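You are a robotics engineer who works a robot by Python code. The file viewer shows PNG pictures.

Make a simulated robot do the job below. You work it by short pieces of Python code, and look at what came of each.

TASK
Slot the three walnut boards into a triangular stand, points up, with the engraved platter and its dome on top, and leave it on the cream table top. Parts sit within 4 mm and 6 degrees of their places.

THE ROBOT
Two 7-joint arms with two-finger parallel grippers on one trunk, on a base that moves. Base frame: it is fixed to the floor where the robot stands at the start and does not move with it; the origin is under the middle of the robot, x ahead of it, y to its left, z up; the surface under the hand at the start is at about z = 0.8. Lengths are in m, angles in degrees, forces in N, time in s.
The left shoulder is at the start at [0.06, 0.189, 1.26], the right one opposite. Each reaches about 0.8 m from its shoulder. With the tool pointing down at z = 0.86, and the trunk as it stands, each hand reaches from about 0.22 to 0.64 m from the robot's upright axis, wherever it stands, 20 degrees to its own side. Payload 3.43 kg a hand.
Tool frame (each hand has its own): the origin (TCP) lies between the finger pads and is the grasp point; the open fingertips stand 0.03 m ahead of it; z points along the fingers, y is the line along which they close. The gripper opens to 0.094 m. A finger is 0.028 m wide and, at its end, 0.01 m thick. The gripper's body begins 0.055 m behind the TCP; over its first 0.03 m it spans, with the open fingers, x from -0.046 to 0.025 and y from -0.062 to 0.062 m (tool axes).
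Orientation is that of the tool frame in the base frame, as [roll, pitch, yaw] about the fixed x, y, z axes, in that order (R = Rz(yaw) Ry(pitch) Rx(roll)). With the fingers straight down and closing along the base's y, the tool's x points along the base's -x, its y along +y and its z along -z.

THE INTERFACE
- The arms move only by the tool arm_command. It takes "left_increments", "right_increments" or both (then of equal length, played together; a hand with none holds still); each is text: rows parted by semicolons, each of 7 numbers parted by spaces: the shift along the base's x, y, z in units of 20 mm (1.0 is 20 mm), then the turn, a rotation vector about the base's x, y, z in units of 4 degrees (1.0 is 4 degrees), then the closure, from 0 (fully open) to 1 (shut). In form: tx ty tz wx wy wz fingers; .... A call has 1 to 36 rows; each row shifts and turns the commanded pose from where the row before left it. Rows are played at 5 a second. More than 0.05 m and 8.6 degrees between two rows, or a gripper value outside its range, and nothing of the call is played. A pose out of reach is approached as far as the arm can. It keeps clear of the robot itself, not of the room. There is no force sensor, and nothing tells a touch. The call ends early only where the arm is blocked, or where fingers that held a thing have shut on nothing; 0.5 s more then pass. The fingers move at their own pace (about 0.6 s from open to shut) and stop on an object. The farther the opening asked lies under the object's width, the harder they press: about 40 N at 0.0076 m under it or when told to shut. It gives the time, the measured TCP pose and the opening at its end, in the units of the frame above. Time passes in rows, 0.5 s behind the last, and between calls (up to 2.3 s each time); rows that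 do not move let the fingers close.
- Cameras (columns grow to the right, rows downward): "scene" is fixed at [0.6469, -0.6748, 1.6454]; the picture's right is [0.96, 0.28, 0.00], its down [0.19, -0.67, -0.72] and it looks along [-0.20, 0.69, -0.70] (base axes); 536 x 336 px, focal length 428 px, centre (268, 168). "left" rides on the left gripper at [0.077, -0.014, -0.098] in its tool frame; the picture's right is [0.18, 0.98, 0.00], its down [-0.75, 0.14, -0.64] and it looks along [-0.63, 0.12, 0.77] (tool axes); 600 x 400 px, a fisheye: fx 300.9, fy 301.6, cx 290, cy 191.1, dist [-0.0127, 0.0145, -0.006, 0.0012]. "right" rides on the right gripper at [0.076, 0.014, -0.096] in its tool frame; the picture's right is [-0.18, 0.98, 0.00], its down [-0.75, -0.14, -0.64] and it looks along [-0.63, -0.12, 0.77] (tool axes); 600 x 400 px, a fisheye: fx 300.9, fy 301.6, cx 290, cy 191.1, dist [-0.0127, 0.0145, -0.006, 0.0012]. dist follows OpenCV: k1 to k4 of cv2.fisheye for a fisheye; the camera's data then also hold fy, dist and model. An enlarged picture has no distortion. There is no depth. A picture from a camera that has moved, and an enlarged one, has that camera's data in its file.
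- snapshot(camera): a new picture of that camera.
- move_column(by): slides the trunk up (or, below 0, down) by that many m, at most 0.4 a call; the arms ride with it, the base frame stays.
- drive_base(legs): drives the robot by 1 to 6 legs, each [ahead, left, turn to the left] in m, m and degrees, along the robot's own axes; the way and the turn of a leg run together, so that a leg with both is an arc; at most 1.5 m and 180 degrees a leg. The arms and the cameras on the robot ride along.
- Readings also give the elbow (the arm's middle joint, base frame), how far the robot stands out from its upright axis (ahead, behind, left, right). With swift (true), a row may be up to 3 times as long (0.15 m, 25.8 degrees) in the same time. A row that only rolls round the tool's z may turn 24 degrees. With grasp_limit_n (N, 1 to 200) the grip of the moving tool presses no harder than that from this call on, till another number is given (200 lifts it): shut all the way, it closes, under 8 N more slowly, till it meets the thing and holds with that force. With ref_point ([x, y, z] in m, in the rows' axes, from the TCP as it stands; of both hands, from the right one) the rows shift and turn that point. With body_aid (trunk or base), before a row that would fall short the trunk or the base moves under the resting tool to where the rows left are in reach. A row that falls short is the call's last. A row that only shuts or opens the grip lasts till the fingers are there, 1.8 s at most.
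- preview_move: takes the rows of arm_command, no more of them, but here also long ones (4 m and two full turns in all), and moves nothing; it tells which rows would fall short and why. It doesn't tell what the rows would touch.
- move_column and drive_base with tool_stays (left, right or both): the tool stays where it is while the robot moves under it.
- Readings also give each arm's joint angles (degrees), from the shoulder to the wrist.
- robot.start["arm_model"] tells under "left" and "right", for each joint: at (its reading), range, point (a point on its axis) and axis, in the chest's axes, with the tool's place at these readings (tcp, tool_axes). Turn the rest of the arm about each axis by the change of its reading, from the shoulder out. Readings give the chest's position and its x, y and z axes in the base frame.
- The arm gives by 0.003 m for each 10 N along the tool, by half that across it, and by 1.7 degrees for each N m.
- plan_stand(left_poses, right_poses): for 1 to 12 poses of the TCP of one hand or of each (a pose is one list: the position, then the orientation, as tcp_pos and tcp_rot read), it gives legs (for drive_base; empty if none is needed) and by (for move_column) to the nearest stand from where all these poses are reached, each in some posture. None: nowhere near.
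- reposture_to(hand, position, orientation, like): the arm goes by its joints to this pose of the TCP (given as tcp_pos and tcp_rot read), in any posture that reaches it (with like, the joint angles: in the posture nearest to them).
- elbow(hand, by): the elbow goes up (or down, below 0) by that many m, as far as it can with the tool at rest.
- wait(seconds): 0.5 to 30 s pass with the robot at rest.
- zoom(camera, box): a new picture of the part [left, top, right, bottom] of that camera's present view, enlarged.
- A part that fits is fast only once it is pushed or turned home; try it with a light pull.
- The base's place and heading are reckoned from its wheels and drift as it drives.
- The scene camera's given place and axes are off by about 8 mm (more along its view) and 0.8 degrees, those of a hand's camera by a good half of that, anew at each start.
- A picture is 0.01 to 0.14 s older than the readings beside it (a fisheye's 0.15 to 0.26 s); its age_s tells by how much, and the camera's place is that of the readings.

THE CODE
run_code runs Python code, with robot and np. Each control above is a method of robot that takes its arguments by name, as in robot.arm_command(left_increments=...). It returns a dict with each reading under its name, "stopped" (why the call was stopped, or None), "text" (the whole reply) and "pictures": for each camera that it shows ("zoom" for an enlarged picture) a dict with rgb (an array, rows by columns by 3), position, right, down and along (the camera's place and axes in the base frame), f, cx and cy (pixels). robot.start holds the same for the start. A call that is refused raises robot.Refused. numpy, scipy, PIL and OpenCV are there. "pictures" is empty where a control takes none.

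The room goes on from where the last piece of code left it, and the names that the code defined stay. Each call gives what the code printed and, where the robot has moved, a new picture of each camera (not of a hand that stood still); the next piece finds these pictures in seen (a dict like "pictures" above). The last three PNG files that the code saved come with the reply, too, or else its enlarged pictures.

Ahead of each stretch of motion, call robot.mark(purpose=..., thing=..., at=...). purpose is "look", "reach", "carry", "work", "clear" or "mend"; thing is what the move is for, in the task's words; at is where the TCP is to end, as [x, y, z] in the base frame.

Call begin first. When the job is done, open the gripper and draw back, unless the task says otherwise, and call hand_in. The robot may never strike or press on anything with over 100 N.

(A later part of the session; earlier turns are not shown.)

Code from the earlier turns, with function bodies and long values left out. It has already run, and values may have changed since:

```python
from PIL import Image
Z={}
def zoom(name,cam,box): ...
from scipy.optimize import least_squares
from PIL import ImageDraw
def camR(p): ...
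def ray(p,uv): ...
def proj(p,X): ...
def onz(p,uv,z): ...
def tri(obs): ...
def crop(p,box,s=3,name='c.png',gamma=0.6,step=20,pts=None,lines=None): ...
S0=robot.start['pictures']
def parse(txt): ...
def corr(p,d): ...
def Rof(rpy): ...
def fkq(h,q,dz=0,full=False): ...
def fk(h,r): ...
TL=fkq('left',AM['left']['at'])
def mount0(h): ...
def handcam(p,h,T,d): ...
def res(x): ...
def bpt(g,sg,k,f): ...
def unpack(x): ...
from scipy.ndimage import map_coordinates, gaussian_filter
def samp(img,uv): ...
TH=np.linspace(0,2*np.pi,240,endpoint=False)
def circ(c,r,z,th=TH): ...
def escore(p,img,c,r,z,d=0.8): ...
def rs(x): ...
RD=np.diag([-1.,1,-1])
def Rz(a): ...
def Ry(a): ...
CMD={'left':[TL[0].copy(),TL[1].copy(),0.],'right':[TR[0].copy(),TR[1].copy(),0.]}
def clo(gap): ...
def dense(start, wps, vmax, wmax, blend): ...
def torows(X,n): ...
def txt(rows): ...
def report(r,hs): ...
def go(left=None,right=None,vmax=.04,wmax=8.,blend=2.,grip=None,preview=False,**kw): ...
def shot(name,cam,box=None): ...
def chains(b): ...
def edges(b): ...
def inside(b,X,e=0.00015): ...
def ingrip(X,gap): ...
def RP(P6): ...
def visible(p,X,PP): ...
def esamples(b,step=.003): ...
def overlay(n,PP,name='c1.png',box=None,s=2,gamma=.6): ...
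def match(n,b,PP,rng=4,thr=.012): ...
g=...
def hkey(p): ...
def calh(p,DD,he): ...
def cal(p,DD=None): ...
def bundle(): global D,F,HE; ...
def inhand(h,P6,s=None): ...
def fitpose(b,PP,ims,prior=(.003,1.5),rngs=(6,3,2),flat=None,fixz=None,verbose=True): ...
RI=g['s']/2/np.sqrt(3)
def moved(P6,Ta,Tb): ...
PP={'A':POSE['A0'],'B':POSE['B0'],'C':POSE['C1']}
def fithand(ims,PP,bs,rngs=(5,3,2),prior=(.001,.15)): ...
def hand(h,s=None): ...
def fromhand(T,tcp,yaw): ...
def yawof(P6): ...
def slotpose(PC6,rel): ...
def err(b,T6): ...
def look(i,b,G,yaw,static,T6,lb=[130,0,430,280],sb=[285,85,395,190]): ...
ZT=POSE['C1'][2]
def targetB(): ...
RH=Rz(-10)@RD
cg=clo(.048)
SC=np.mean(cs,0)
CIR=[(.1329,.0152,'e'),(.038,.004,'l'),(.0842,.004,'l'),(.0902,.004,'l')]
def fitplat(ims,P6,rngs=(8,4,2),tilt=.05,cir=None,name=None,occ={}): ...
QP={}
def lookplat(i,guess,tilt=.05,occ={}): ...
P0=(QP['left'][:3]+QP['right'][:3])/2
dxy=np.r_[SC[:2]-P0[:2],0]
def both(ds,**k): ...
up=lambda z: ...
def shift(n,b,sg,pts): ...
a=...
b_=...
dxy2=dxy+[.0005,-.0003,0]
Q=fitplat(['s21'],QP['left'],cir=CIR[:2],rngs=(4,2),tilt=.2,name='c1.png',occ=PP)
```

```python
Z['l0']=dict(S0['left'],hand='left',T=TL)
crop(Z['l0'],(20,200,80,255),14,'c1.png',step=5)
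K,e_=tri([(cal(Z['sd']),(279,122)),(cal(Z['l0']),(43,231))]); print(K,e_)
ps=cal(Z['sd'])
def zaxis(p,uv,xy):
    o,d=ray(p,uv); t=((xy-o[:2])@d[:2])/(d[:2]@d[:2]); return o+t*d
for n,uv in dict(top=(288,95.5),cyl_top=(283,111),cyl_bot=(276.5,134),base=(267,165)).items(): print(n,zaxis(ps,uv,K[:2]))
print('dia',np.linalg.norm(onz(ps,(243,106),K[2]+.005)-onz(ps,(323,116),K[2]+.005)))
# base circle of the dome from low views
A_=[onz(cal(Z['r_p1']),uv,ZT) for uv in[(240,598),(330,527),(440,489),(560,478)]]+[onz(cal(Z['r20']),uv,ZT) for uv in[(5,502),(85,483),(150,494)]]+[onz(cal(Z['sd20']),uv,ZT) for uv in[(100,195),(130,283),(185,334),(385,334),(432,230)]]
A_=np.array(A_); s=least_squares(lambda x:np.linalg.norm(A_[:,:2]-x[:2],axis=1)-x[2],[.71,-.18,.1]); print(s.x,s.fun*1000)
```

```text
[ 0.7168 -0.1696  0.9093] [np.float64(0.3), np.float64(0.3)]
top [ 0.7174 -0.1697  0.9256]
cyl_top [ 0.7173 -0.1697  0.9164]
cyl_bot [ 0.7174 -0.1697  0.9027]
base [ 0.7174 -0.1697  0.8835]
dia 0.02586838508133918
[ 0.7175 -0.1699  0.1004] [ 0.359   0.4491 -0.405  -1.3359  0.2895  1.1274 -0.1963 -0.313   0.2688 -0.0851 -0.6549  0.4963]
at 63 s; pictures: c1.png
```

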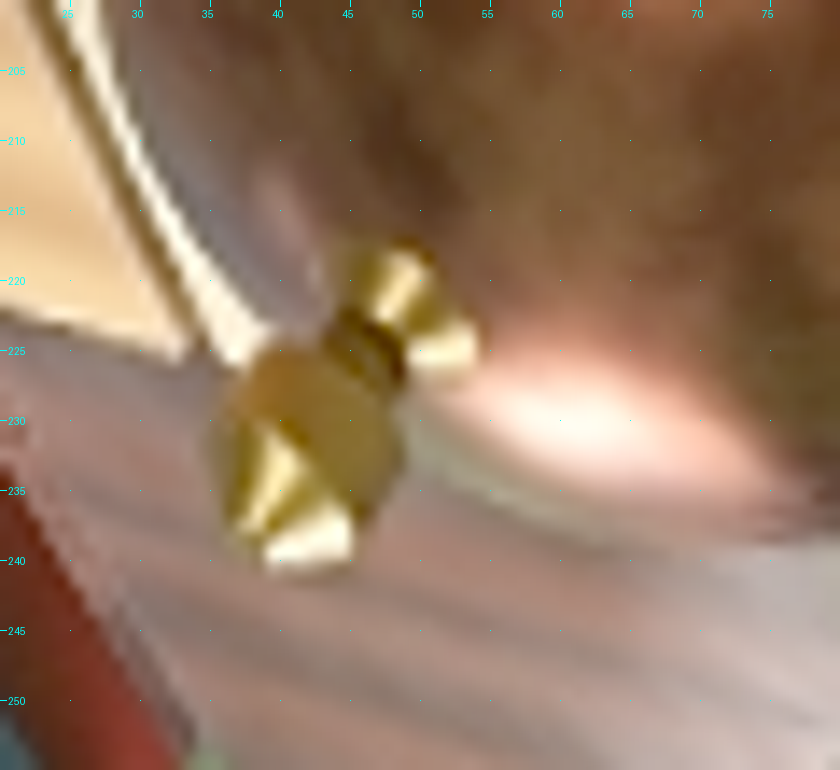

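```python
KN=np.array([.7174,-.1697,.9095]); RK=Rz(1.5)@Ry(-33)@RD; print(RK[:,2]); pk=KN-.019*RK[:,2]; ck=clo(.056)
robot.mark(purpose='clear',thing='engraved platter',at=[.45,.32,1.06])
r=robot.arm_command(left_increments='0 0 0 0 0 0 %.3f'%cg,right_increments='0 0 0 0 0 0 %.3f'%cg); CMD['left'][2]=CMD['right'][2]=cg; report(r,['left','right'])
wl=[(CMD['left'][0]+up(.07),RH,cg),([.45,.32,1.06],RH,cg)]
wr=[(CMD['right'][0]+up(.07),RH,cg),(pk+[-.035,0,.075],RK,ck),(pk+[-.018,0,.035],RK,ck)]
go(left=wl,right=wr,vmax=.025,blend=2.5,preview=True)
```

```text
[ 0.5445  0.0143 -0.8387]
t 63.8 stopped None trunk [-0.832, 0.158]
left cmd [0.5903 0.2643 0.923 ] fk-cmd mm [ 0.2591 -1.4999  1.6783] rot [-0.2173 -0.0336  0.3089] read-cmd [ 3.0867 -0.9635 -1.3   ] [-0.2785  0.1498  0.3003] gap 0.0483 [8.0, 74.2, 8.3, 50.8, 0.3, 46.7, -17.9]
right cmd [0.5506 0.0306 0.9231] fk-cmd mm [-1.0484  1.255   0.4496] rot [ 0.248  -0.2071 -0.0371] read-cmd [0.9641 2.8964 0.    ] [ 0.1969 -0.0349 -0.1   ] gap 0.0477 [-24.2, 75.3, 6.3, 51.9, 0.2, 46.2, 34.1]
17 rows every row is in reach
at 64 s; pictures: scene, right, left
```

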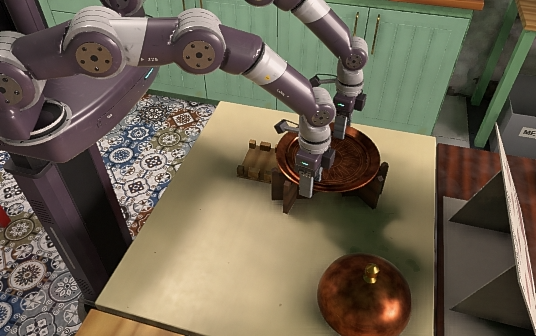

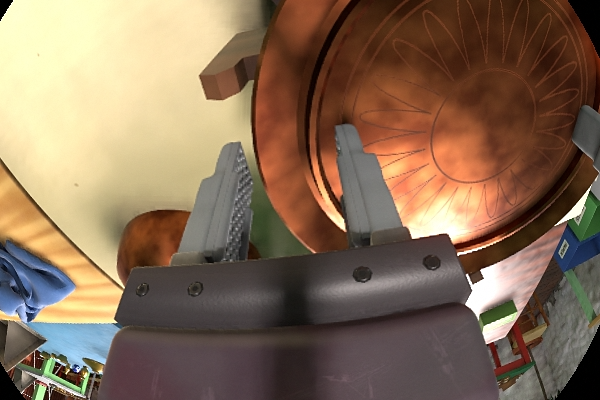

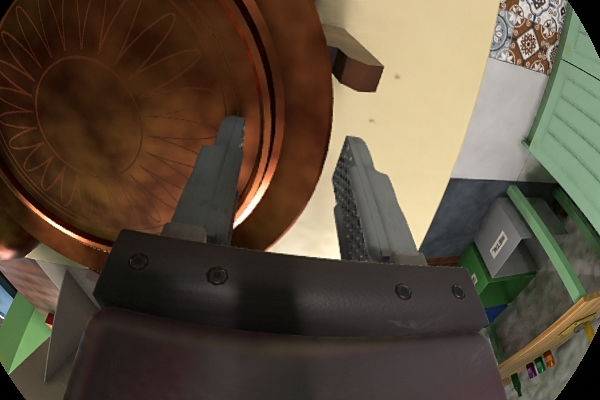

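```python
robot.mark(purpose='reach',thing='dome',at=pk.tolist())
r=go(left=wl,right=wr,vmax=.025,blend=3)
shot('r22','right',[200,40,400,240]); shot('s22','scene',[265,100,400,215]); shot('l22','left',[40,30,290,280])
for b in 'ABC': PP[b]=fitpose(b,PP,['s22'],prior=(.0005,.3),rngs=(2,),fixz=ZT,flat=.05)
cs=[PP[b][:3]+RI*RP(PP[b])[:,0] for b in 'ABC']; print(np.array(cs))
QS=fitplat(['s22'],np.r_[Q[:3],0,0,0],cir=CIR[:2],rngs=(4,2),tilt=.1,name='c1.png',occ=PP); print((QS[:3]-SC)*1000)
QL=fitplat(['l22'],QS,cir=CIR[:2],rngs=(6,3,2),tilt=.2,name='c2.png',occ=PP); print((QL[:3]-SC)*1000)
def drawknob(n,base,name):
    p=cal(Z[n]); H,W=p['rgb'].shape[:2]; crop(p,(0,0,W,H),2,name,step=0); I=Image.open(name); d=ImageDraw.Draw(I)
    for r_,h in((.004,.1247),(.013,.1155),(.013,.1018),(.0135,.0826),(.1,0)):
        for x,y in proj(p,circ(base[:2],r_,base[2]+h,TH[::4] if r_<.05 else TH))*2: d.rectangle([x-.5,y-.5,x+.5,y+.5],fill='cyan')
    I.save(name)
drawknob('r22',np.r_[KN[:2],ZT],'c3.png')
```

```text
17 rows
t 68.3 stopped None trunk [-0.832, 0.158]
left cmd [0.45 0.32 1.06] fk-cmd mm [-0.8654 -3.5471 -0.0367] rot [-0.1392  0.0563  0.3675] read-cmd [ 1.2 -3.3 -1. ] [-0.1628  0.2313  0.3003] gap 0.0483 [18.2, 30.5, 21.5, 93.3, 0.2, 34.8, -28.0]
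right cmd [ 0.6891 -0.17    0.9604] fk-cmd mm [-0.7369  0.8714  1.6942] rot [ 0.0714 -0.0886  0.106 ] read-cmd [1.6446 0.6709 0.1653] [ 0.0789  0.2021 -0.0457] gap 0.0569 [-1.8, 68.5, 11.5, 58.1, -0.3, 8.8, 0.5]
A ['s22'] [280] [0.6021 0.1844 0.8009] [   0.0077    0.0033 -130.2856] sd [0.1092 0.1891 0.0954] [0.0449 0.0431 0.0542] rms 0.48
B ['s22'] [127] [0.5867 0.1004 0.8009] [  0.0037  -0.0011 109.9819] sd [0.1731 0.3799 0.097 ] [0.0491 0.0471 0.1832] rms 0.37
C ['s22'] [105] [0.5222 0.1555 0.8009] [  0.0005  -0.0016 -10.2746] sd [0.365  0.2597 0.0958] [0.049  0.0489 0.1753] rms 0.47
[[0.5704 0.147  0.8009]
 [0.5699 0.1465 0.8009]
 [0.5705 0.1467 0.8009]]
['s22'] [0.5712 0.147  0.8908] [0.014  0.0117] rms 0.21 [(0.1329, 152, 0.02)]
[ 0.9592  0.3913 89.9081]
['l22'] [0.5732 0.145  0.8878] [-0.4323 -0.4416] rms 0.51 [(0.1329, 146, -0.01), (0.038, 197, 0.2)]
[ 2.918  -1.6295 86.9128]
at 68 s; pictures: scene, right, left, c1.png, c2.png, c3.png
```

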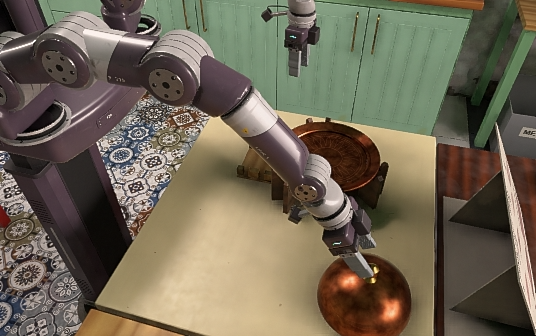

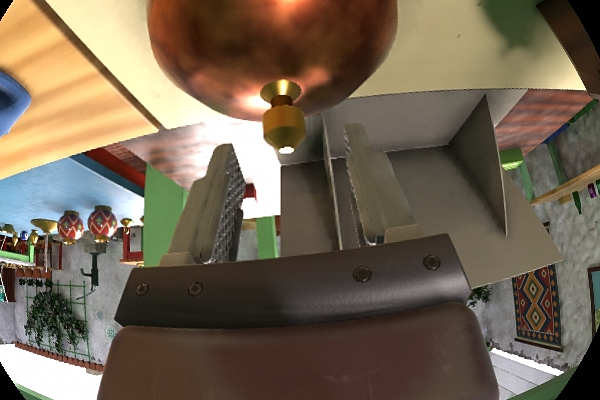

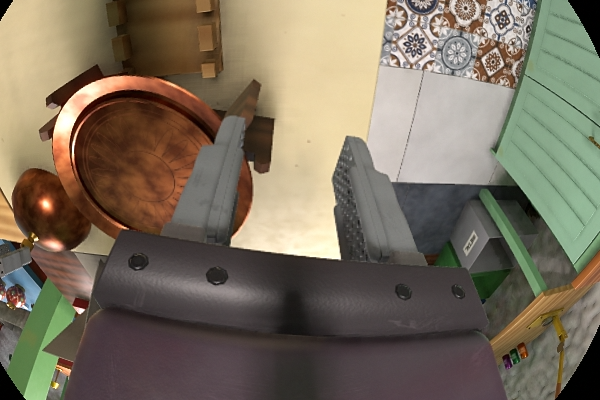

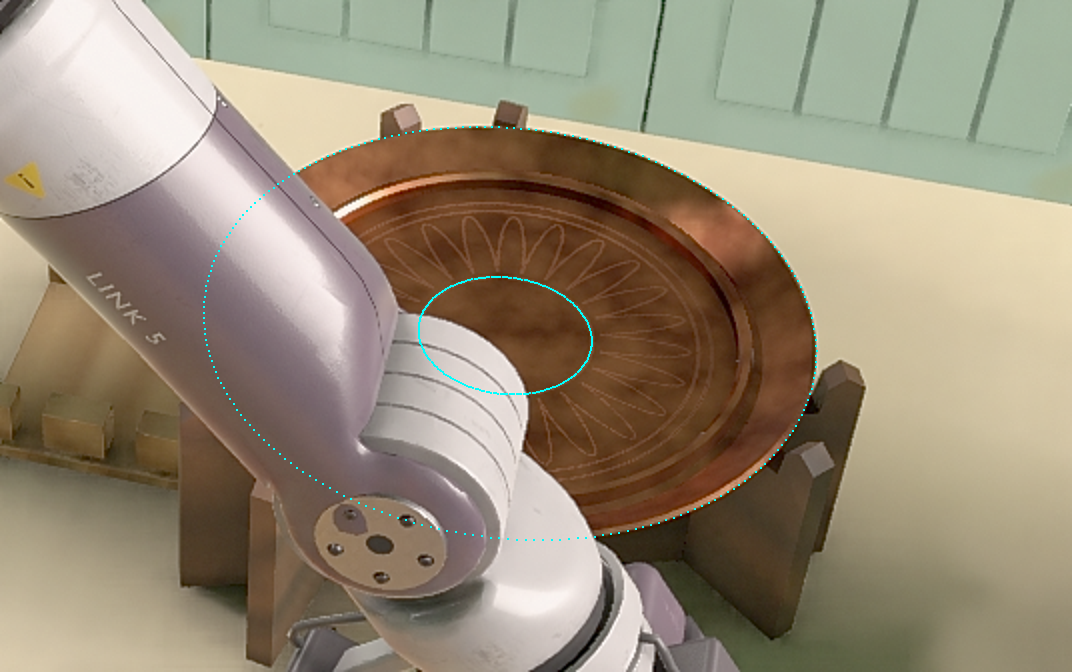

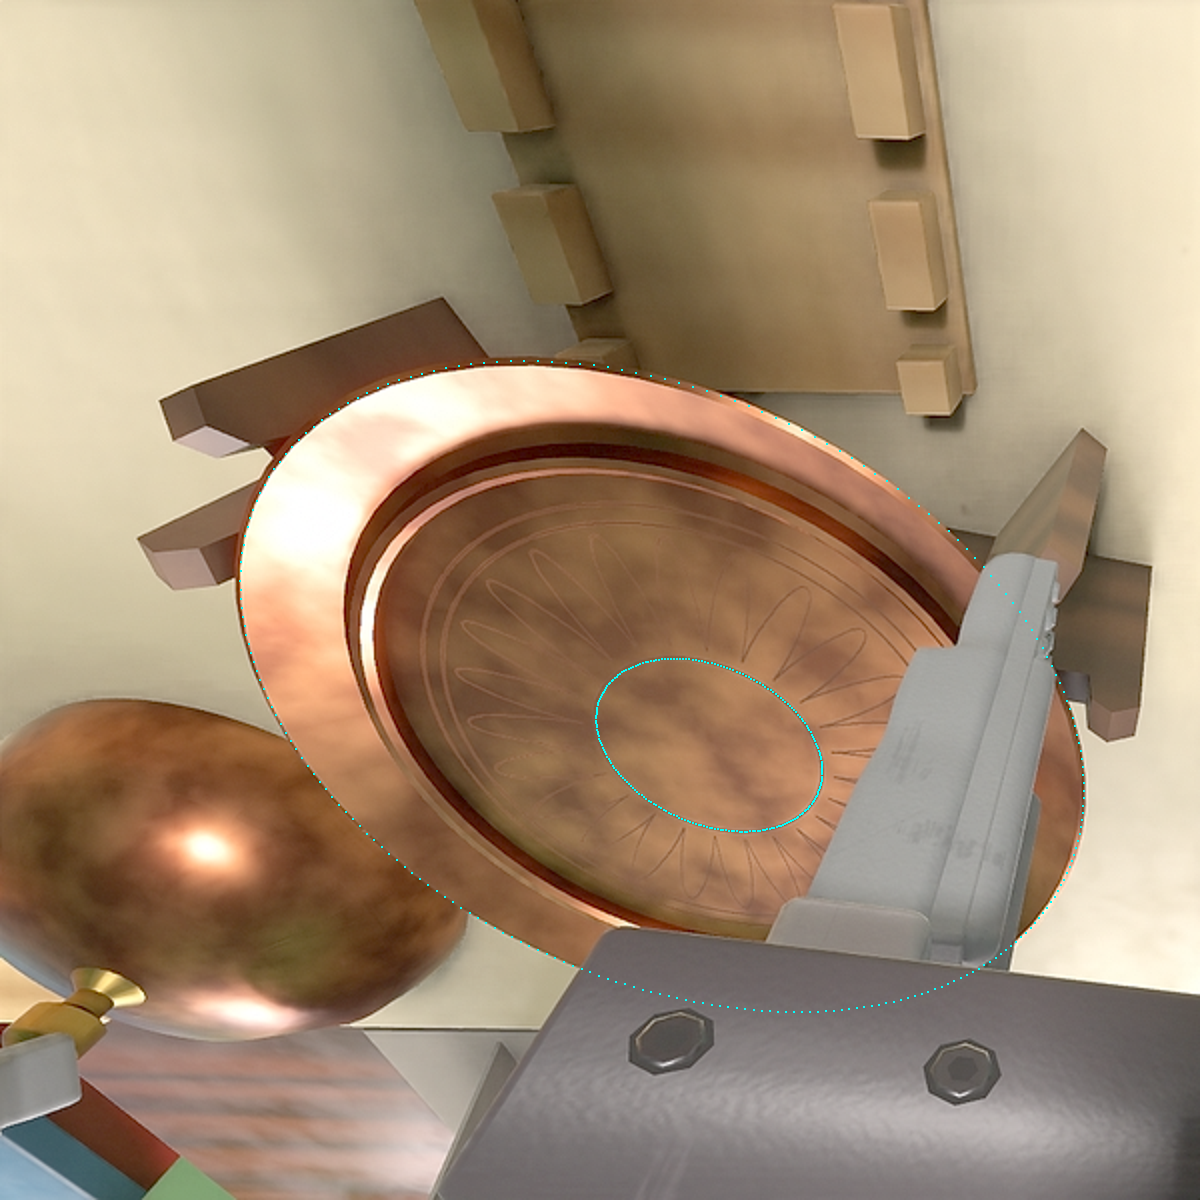

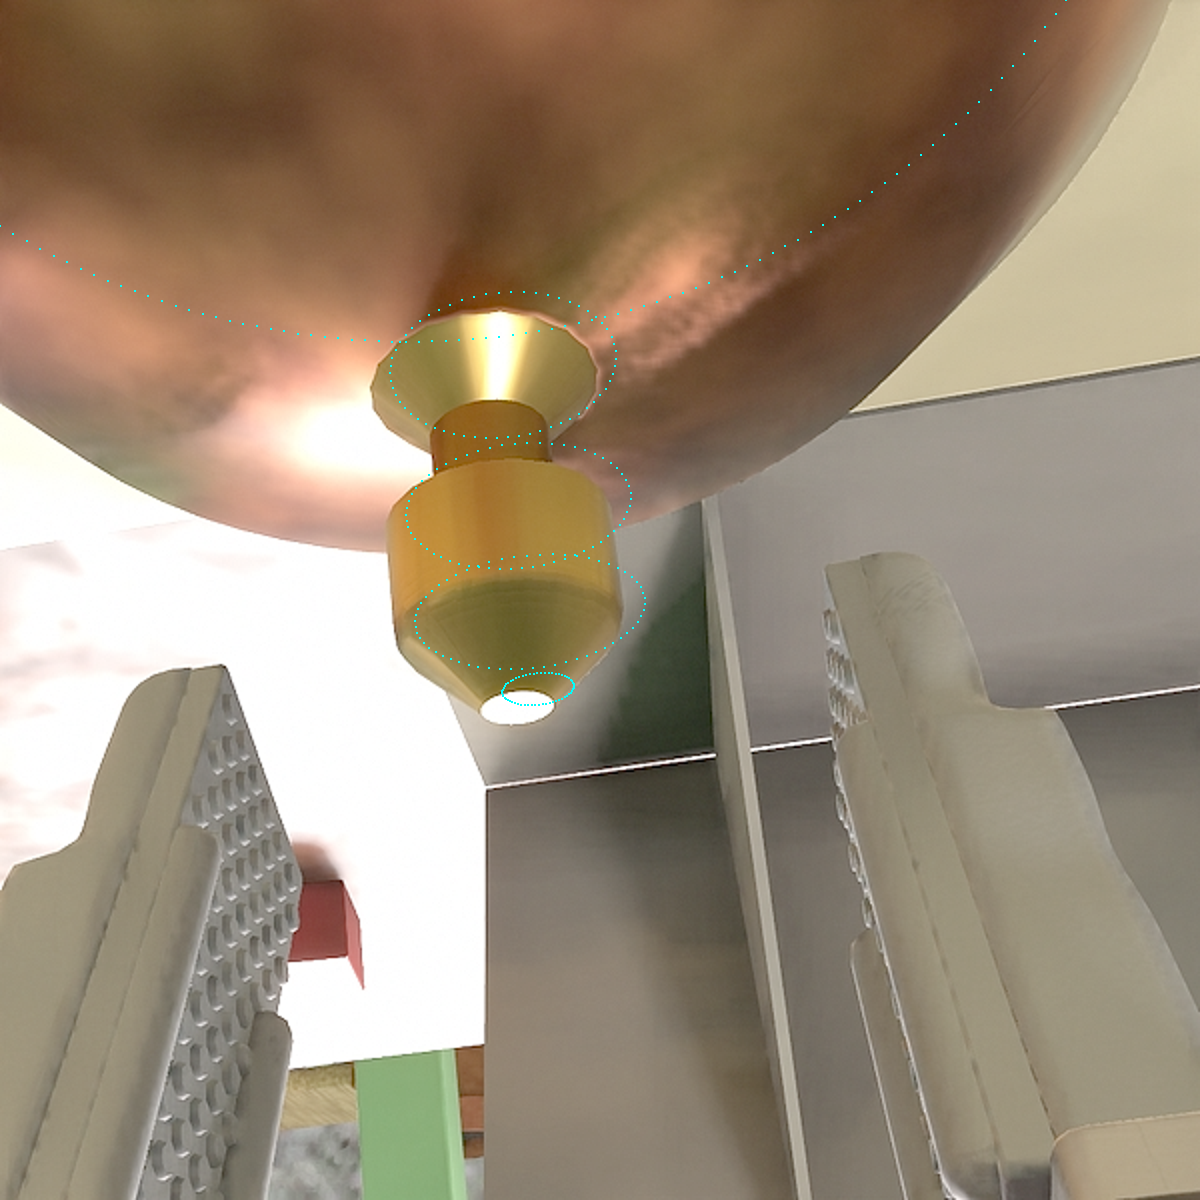

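```python
pk2=pk+[0,-.002,0]
r=go(right=[(pk2,RK,ck)],vmax=.012,blend=2.5,grip=ck)
shot('r23','right',[200,40,400,240]); shot('s23','scene',[330,235,410,305])
drawknob('r23',np.r_[KN[:2],ZT],'c1.png'); drawknob('s23',np.r_[KN[:2],ZT],'c2.png')
T=hand('right'); print(T[1].T@(KN-T[0])*1000)
```

```text
6 rows
t 69.9 stopped None trunk [-0.833, 0.157]
right cmd [ 0.7071 -0.172   0.9254] fk-cmd mm [-1.8097 -1.3705  2.0904] rot [0.0935 0.0102 0.0094] read-cmd [ 1.3446 -0.2291 -0.1347] [ 0.0789  0.2021 -0.0457] gap 0.0569 [-1.3, 79.4, 7.6, 47.5, 0.9, 12.5, -1.0]
[-0.4531  3.2905 21.7912]
at 70 s; pictures: scene, right, c1.png, c2.png
```

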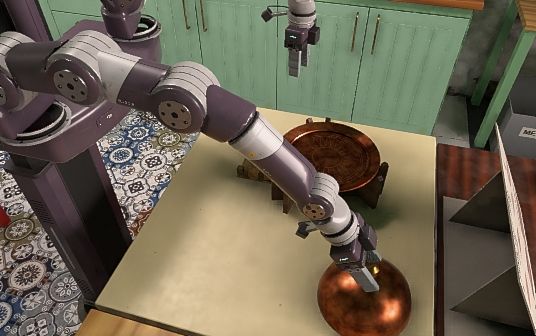

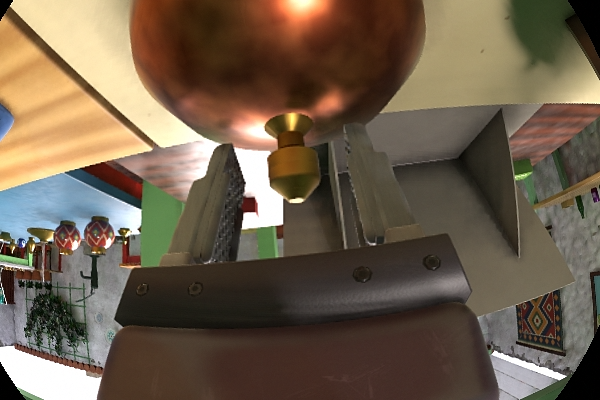

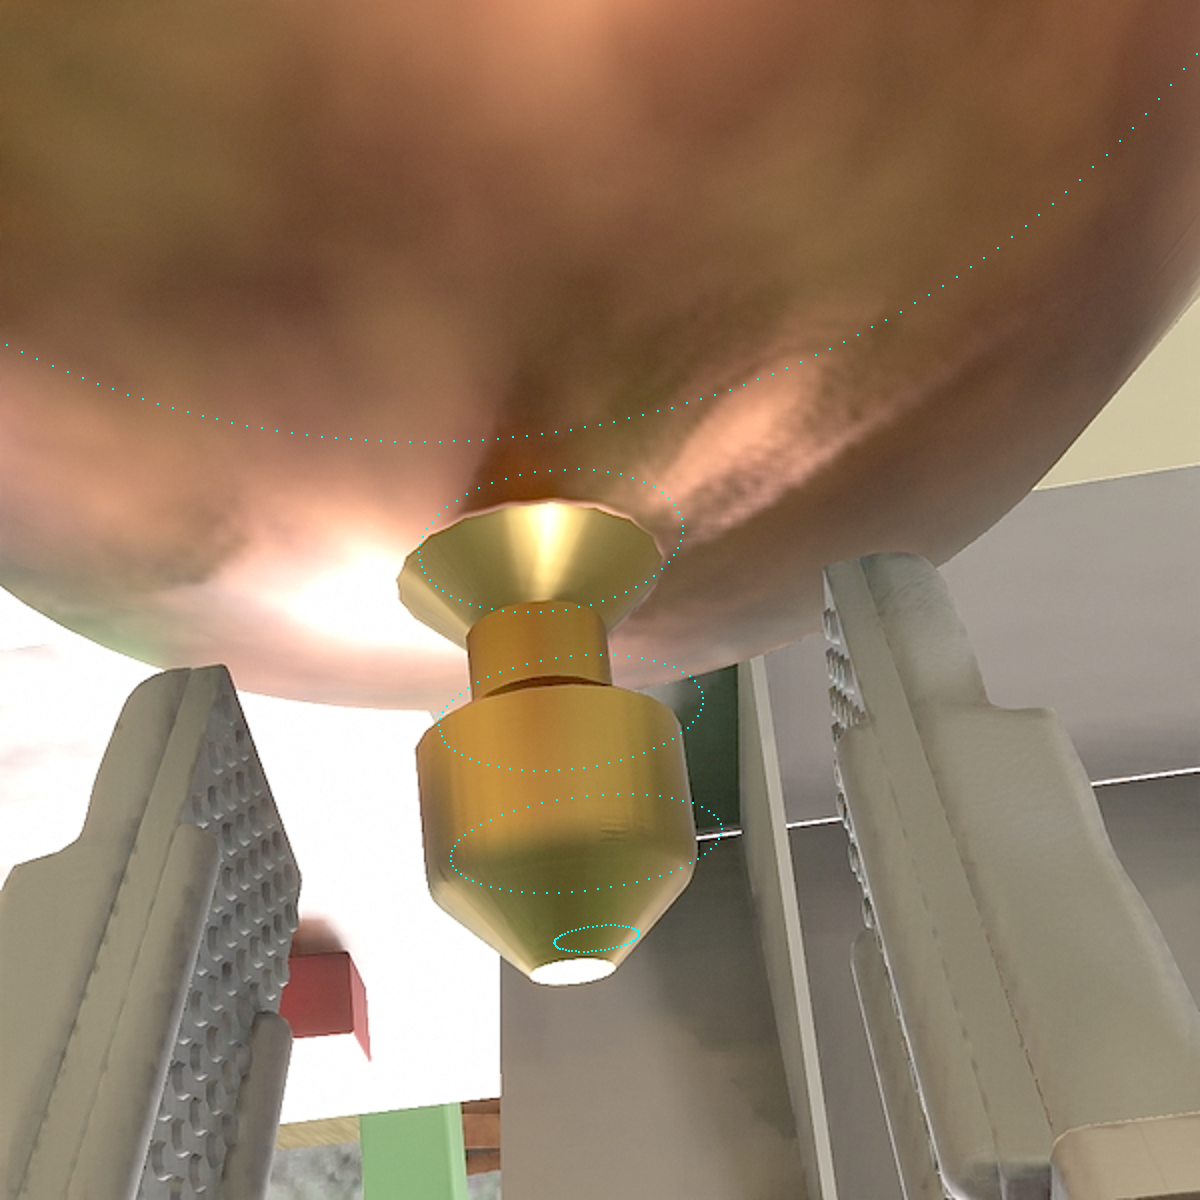

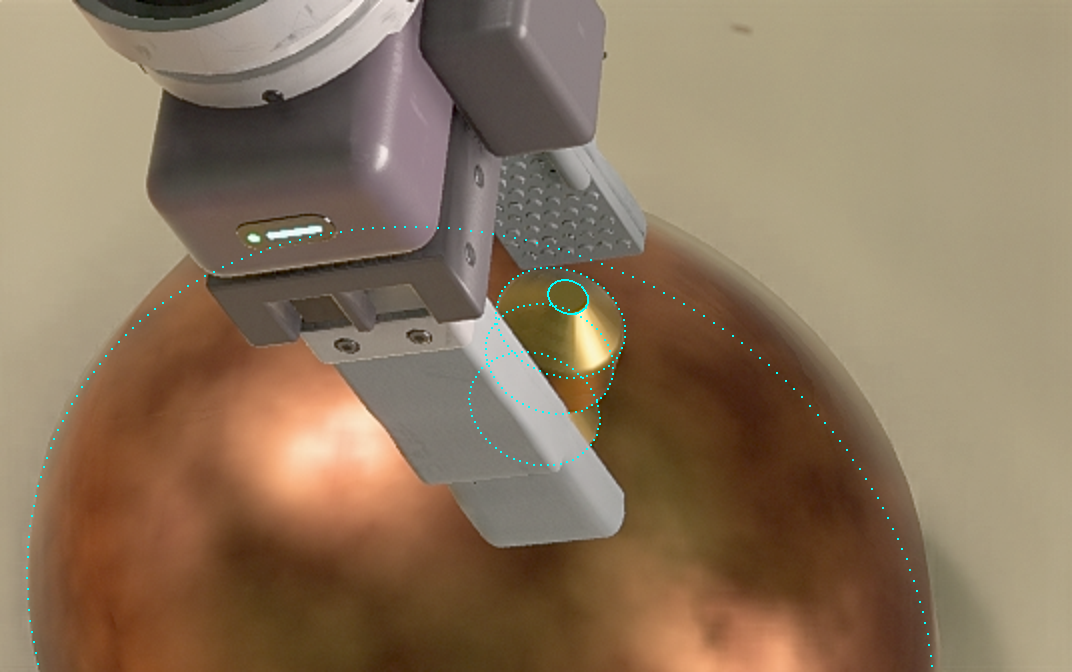

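```python
pk3=pk2+[.0015,.0005,0]
r=go(right=[(pk3,RK,clo(.04))],vmax=.002,blend=1,grip=1.)
shot('r24','right',[200,40,400,240]); shot('s24','scene',[330,235,410,305])
drawknob('r24',np.r_[KN[:2],ZT],'c1.png'); drawknob('s24',np.r_[KN[:2],ZT],'c2.png')
RK2=Rz(28)@RK; KT=np.r_[QS[:2],KN[2]+.094]; pt=KT+Rz(28)@(pk3-KN); print(pt)
wd=[(pk3+up(.14),RK,1.),(pt+up(.046),RK2,1.),(pt+up(.014),RK2,1.)]
go(right=wd,vmax=.02,blend=4,preview=True)
```

```text
2 rows
t 71.3 stopped None trunk [-0.833, 0.157]
right cmd [ 0.7086 -0.1715  0.9254] fk-cmd mm [-1.3998 -0.9148  1.4365] rot [ 0.0482 -0.09    0.0711] read-cmd [ 0.6446 -0.4291 -0.7347] [0.0838 0.0022 0.0545] gap 0.0249 [-1.4, 80.1, 7.2, 46.7, 0.6, 12.9, -0.7]
[0.5642 0.1413 1.0194]
30 rows every row is in reach
at 71 s; pictures: scene, right, c1.png, c2.png
```

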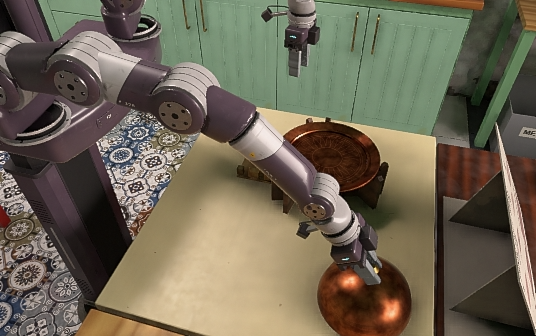

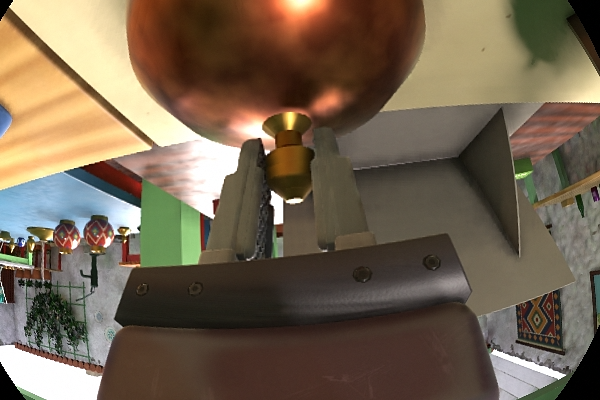

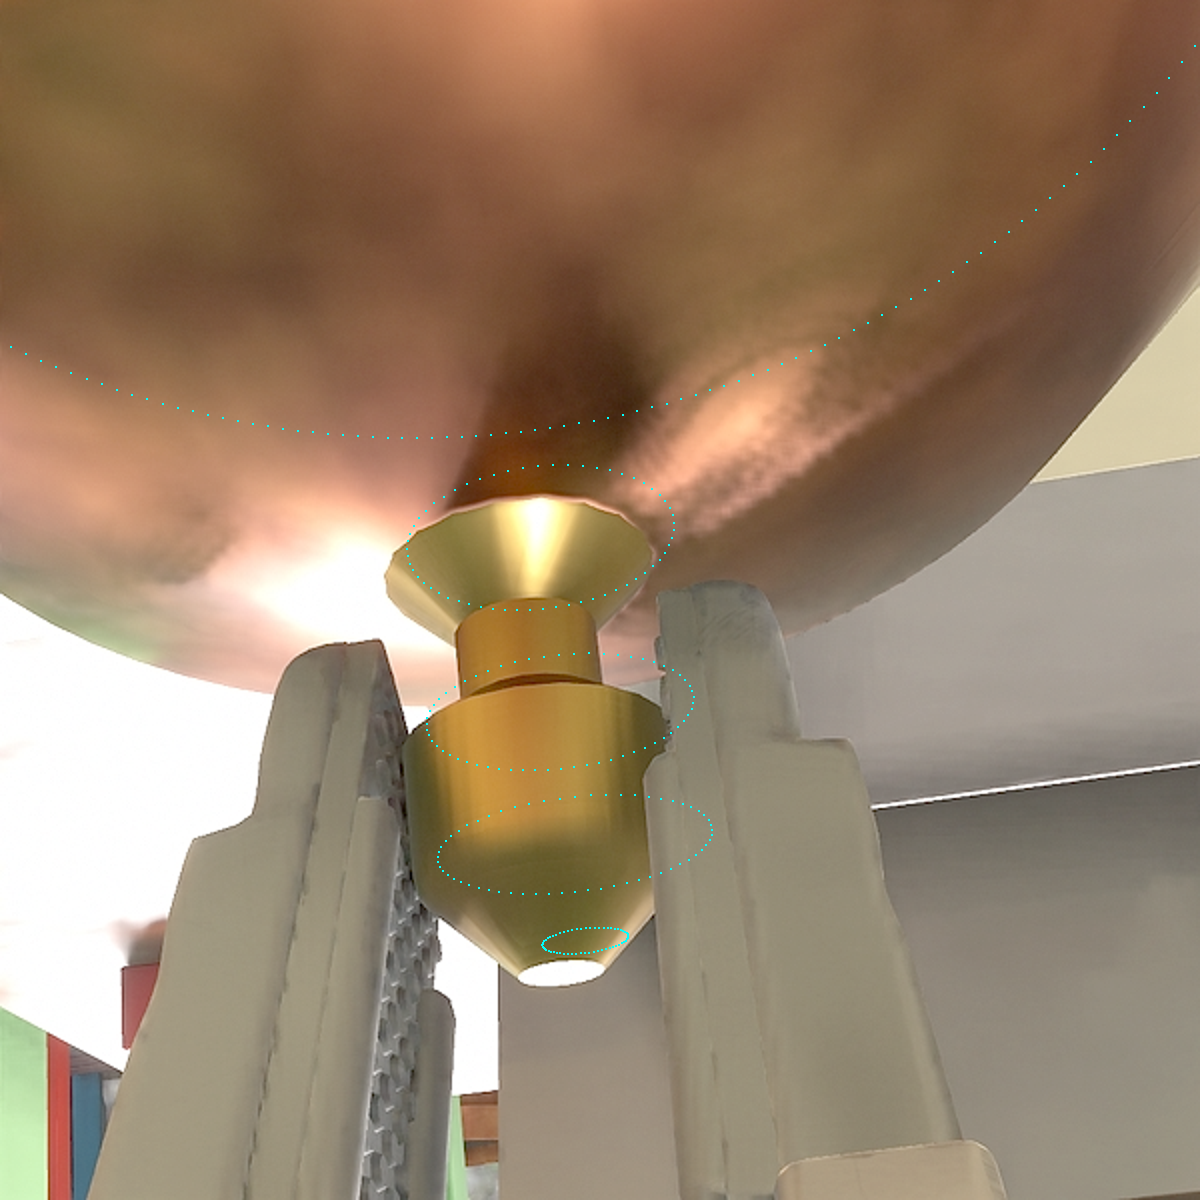

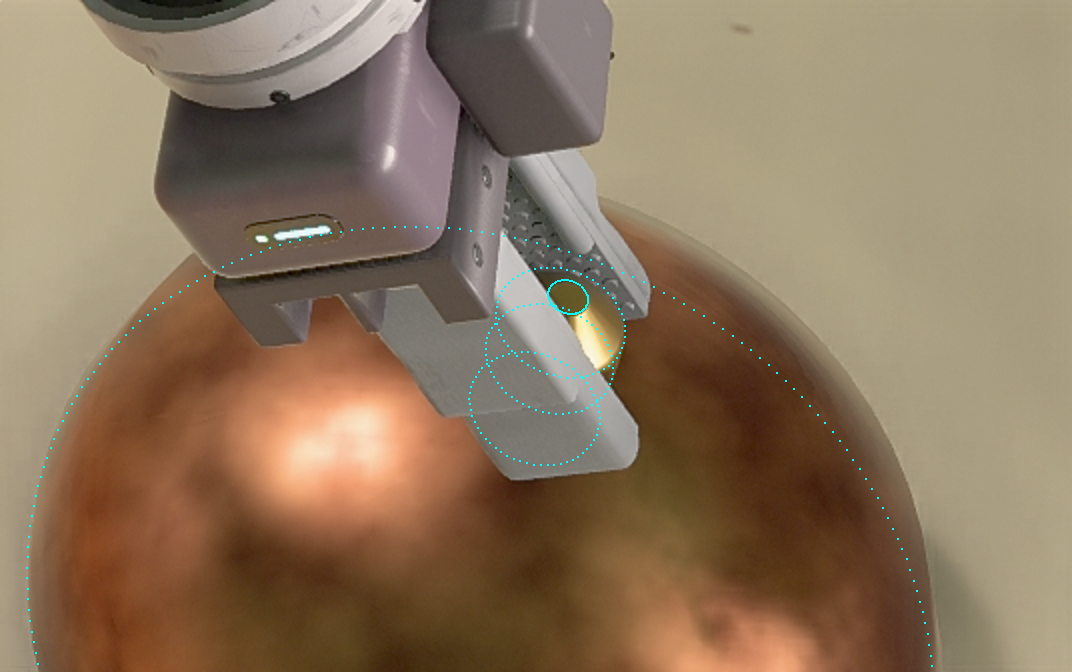

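```python
pt=pt+[-.0015,0,0]
robot.mark(purpose='carry',thing='dome',at=pt.tolist())
r=go(right=[(pk3+up(.14),RK,1.),(pt+up(.046),RK2,1.),(pt+up(.014),RK2,1.)],vmax=.02,blend=4,grip=1.)
shot('r25','right',[200,40,400,240]); shot('s25','scene',[270,90,395,205]); shot('l25','left',[40,60,240,260])
base=np.r_[QS[:2],ZT+.108]
drawknob('r25',base,'c1.png'); drawknob('s25',base,'c2.png'); drawknob('l25',base,'c3.png')
```

```text
30 rows
t 78.7 stopped None trunk [-0.833, 0.157]
right cmd [0.5627 0.1413 1.0334] fk-cmd mm [-0.7401 -3.7228  2.1702] rot [-0.1889 -0.17   -0.317 ] read-cmd [ 1.2832 -2.8286 -1.5347] [-0.1953  0.0046 -0.2088] gap 0.0249 [-34.0, 49.9, 19.4, 69.3, -18.6, 8.9, 22.3]
at 79 s; pictures: scene, right, c1.png, c2.png, c3.png
```

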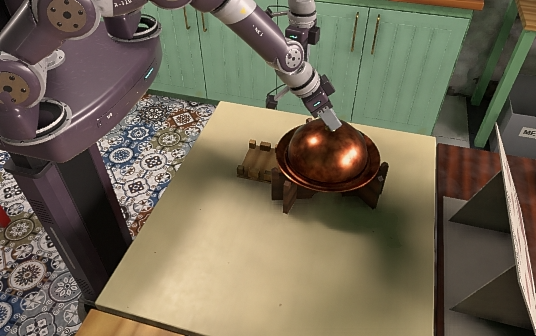

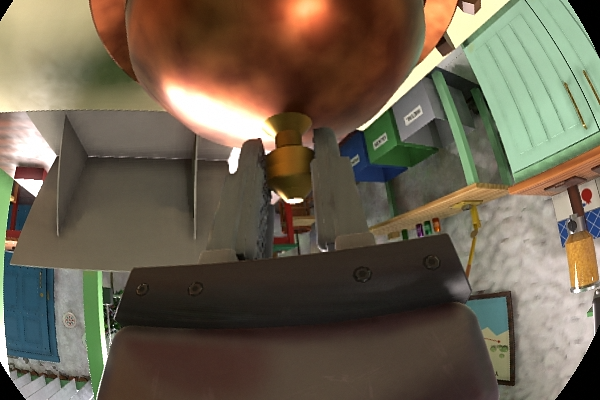

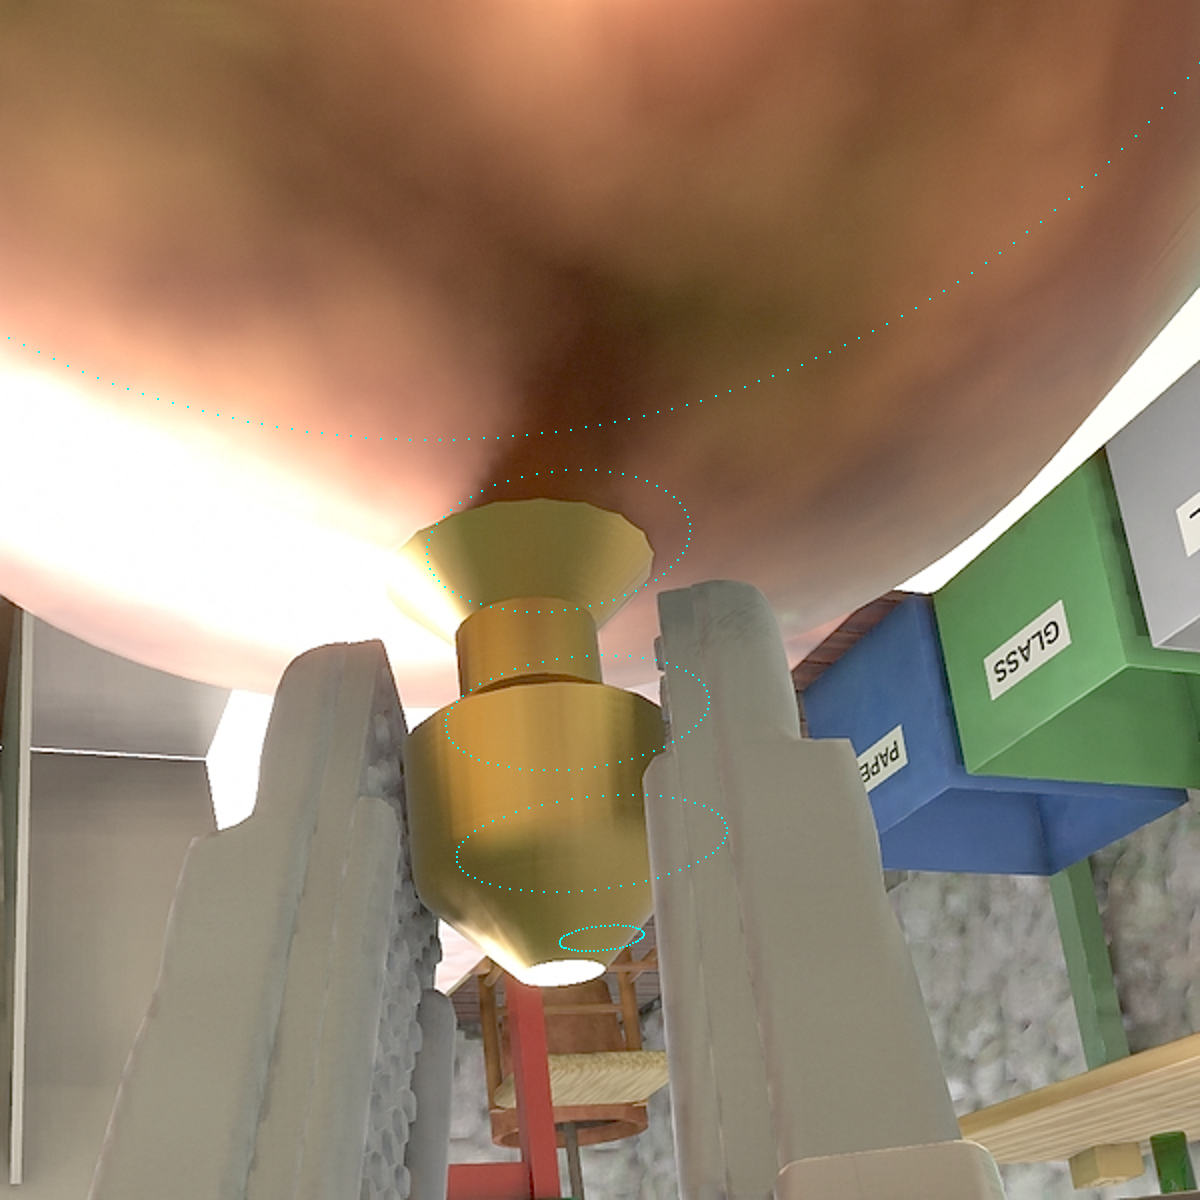

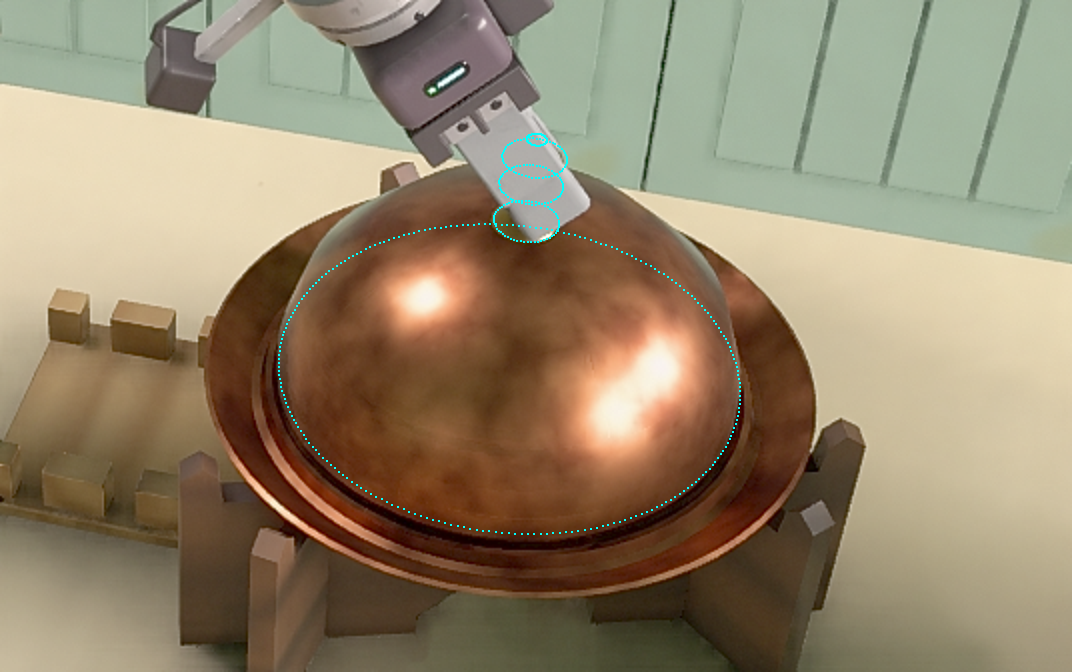

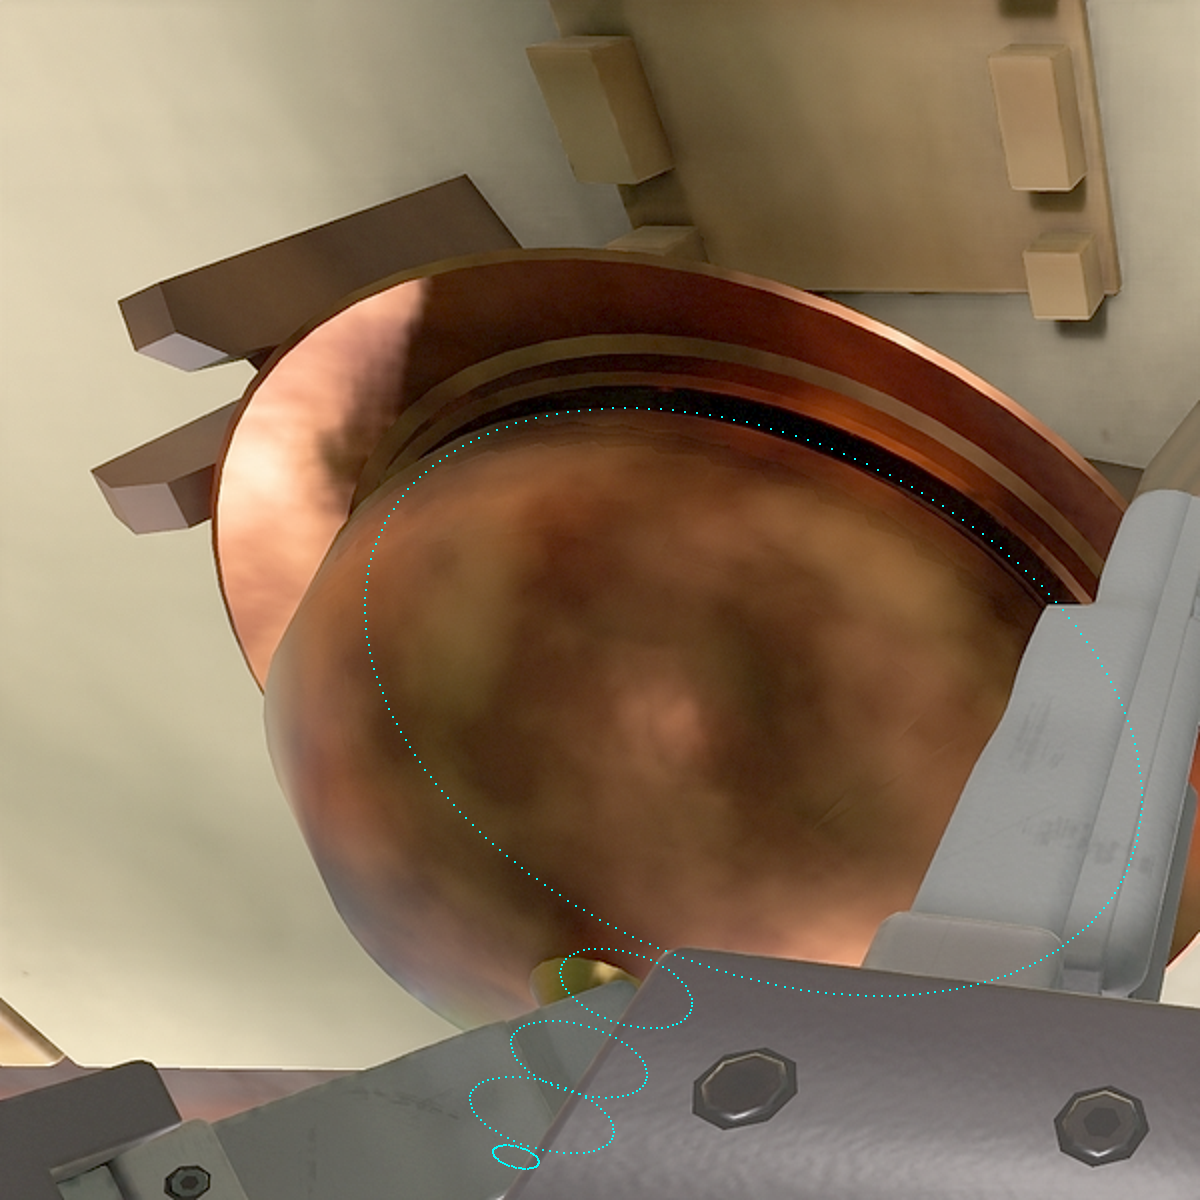

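```python
_vis=visible
def visible(p,X,PP_):
    m=_vis(p,X,PP_); o=np.array(p['position']); d=o-X
    for z,r_ in((QS[2]+.015,.131),(QS[2]+.04,.097),(QS[2]+.07,.08),(QS[2]+.09,.05)):
        t=(z-X[:,2])/d[:,2]; m&=~((t>.002)&(np.linalg.norm(X[:,:2]+d[:,:2]*t[:,None]-QS[:2],axis=1)<r_+.004))
    return m
fithand(['l22'],PP,'ABC',rngs=(6,3,2)); overlay('l22',PP,'c1.png')
QL=fitplat(['l25'],QS,cir=CIR[:1],rngs=(3,2),tilt=.05,occ=PP); print((QL[:3]-SC)*1000)
def fitdome(ims,b0,rngs=(8,4,2)):
    b=np.array(b0); C={n:cal(Z[n]) for n in ims}
    for rg in rngs:
        M=[]
        for n in ims:
            p=C[n]; im=gaussian_filter((p['rgb']/255.)**.5,(.8,.8,0)); v=p['position']-b; th=np.arctan2(v[1],v[0])+np.radians(np.arange(-1,1,.01)*(80 if n[0]=='s' else 62))
            Xl=circ((0,0),.1,0,th); a=proj(p,Xl+b); t=np.gradient(a,axis=0); t/=np.linalg.norm(t,axis=1)[:,None]; nn=np.c_[t[:,1],-t[:,0]]
            nn*=np.sign(((proj(p,Xl*1.01+b)-a)*nn).sum(1))[:,None]; m=_vis(p,Xl+b,{}); ds=np.arange(-rg,rg+.01,.25)
            S=np.stack([(samp(im,a+(d-.5)*nn)-samp(im,a+(d+.5)*nn))[:,0] for d in ds],1); i=S.argmax(1); m&=S.max(1)>.015
            M.append((p,Xl[m],(a+ds[i][:,None]*nn)[m],nn[m]))
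        s=least_squares(lambda x:np.concatenate([((proj(p,X+x)-uv)*nn).sum(1) for p,X,uv,nn in M]),b,loss='soft_l1',x_scale=.001); b=s.x
    print('dome from platter, mm',(b-QS[:3])*1000,[len(m[1]) for m in M],np.sqrt(np.mean(s.fun**2))); return b
bd=fitdome(['l25','s25'],base+[.001,-.003,.001])
drawknob('s25',bd,'c2.png'); drawknob('l25',bd,'c3.png')
```

```text
hand err [0.4784 1.5008 0.8979] [ 0.0101  0.1462 -0.0355] sd [0.3046 0.2202 0.2805] rms 0.30
Traceback (most recent call last):
  File "code50", line 9, in <module>
    QL=fitplat(['l25'],QS,cir=CIR[:1],rngs=(3,2),tilt=.05,occ=PP); print((QL[:3]-SC)*1000)
  File "code37", line 25, in fitplat
    s=least_squares(rs,P6,x_scale=.001); P6=s.x
  File "code37", line 23, in rs
    e=np.concatenate([er(x,m) for m in M if len(m[2])])/(rg/4)
      ~~~~~~~~~~~~~~^^^^^^^^^^^^^^^^^^^^^^^^^^^^^^^^^^^
ValueError: need at least one array to concatenate
at 79 s; pictures: c1.png
```

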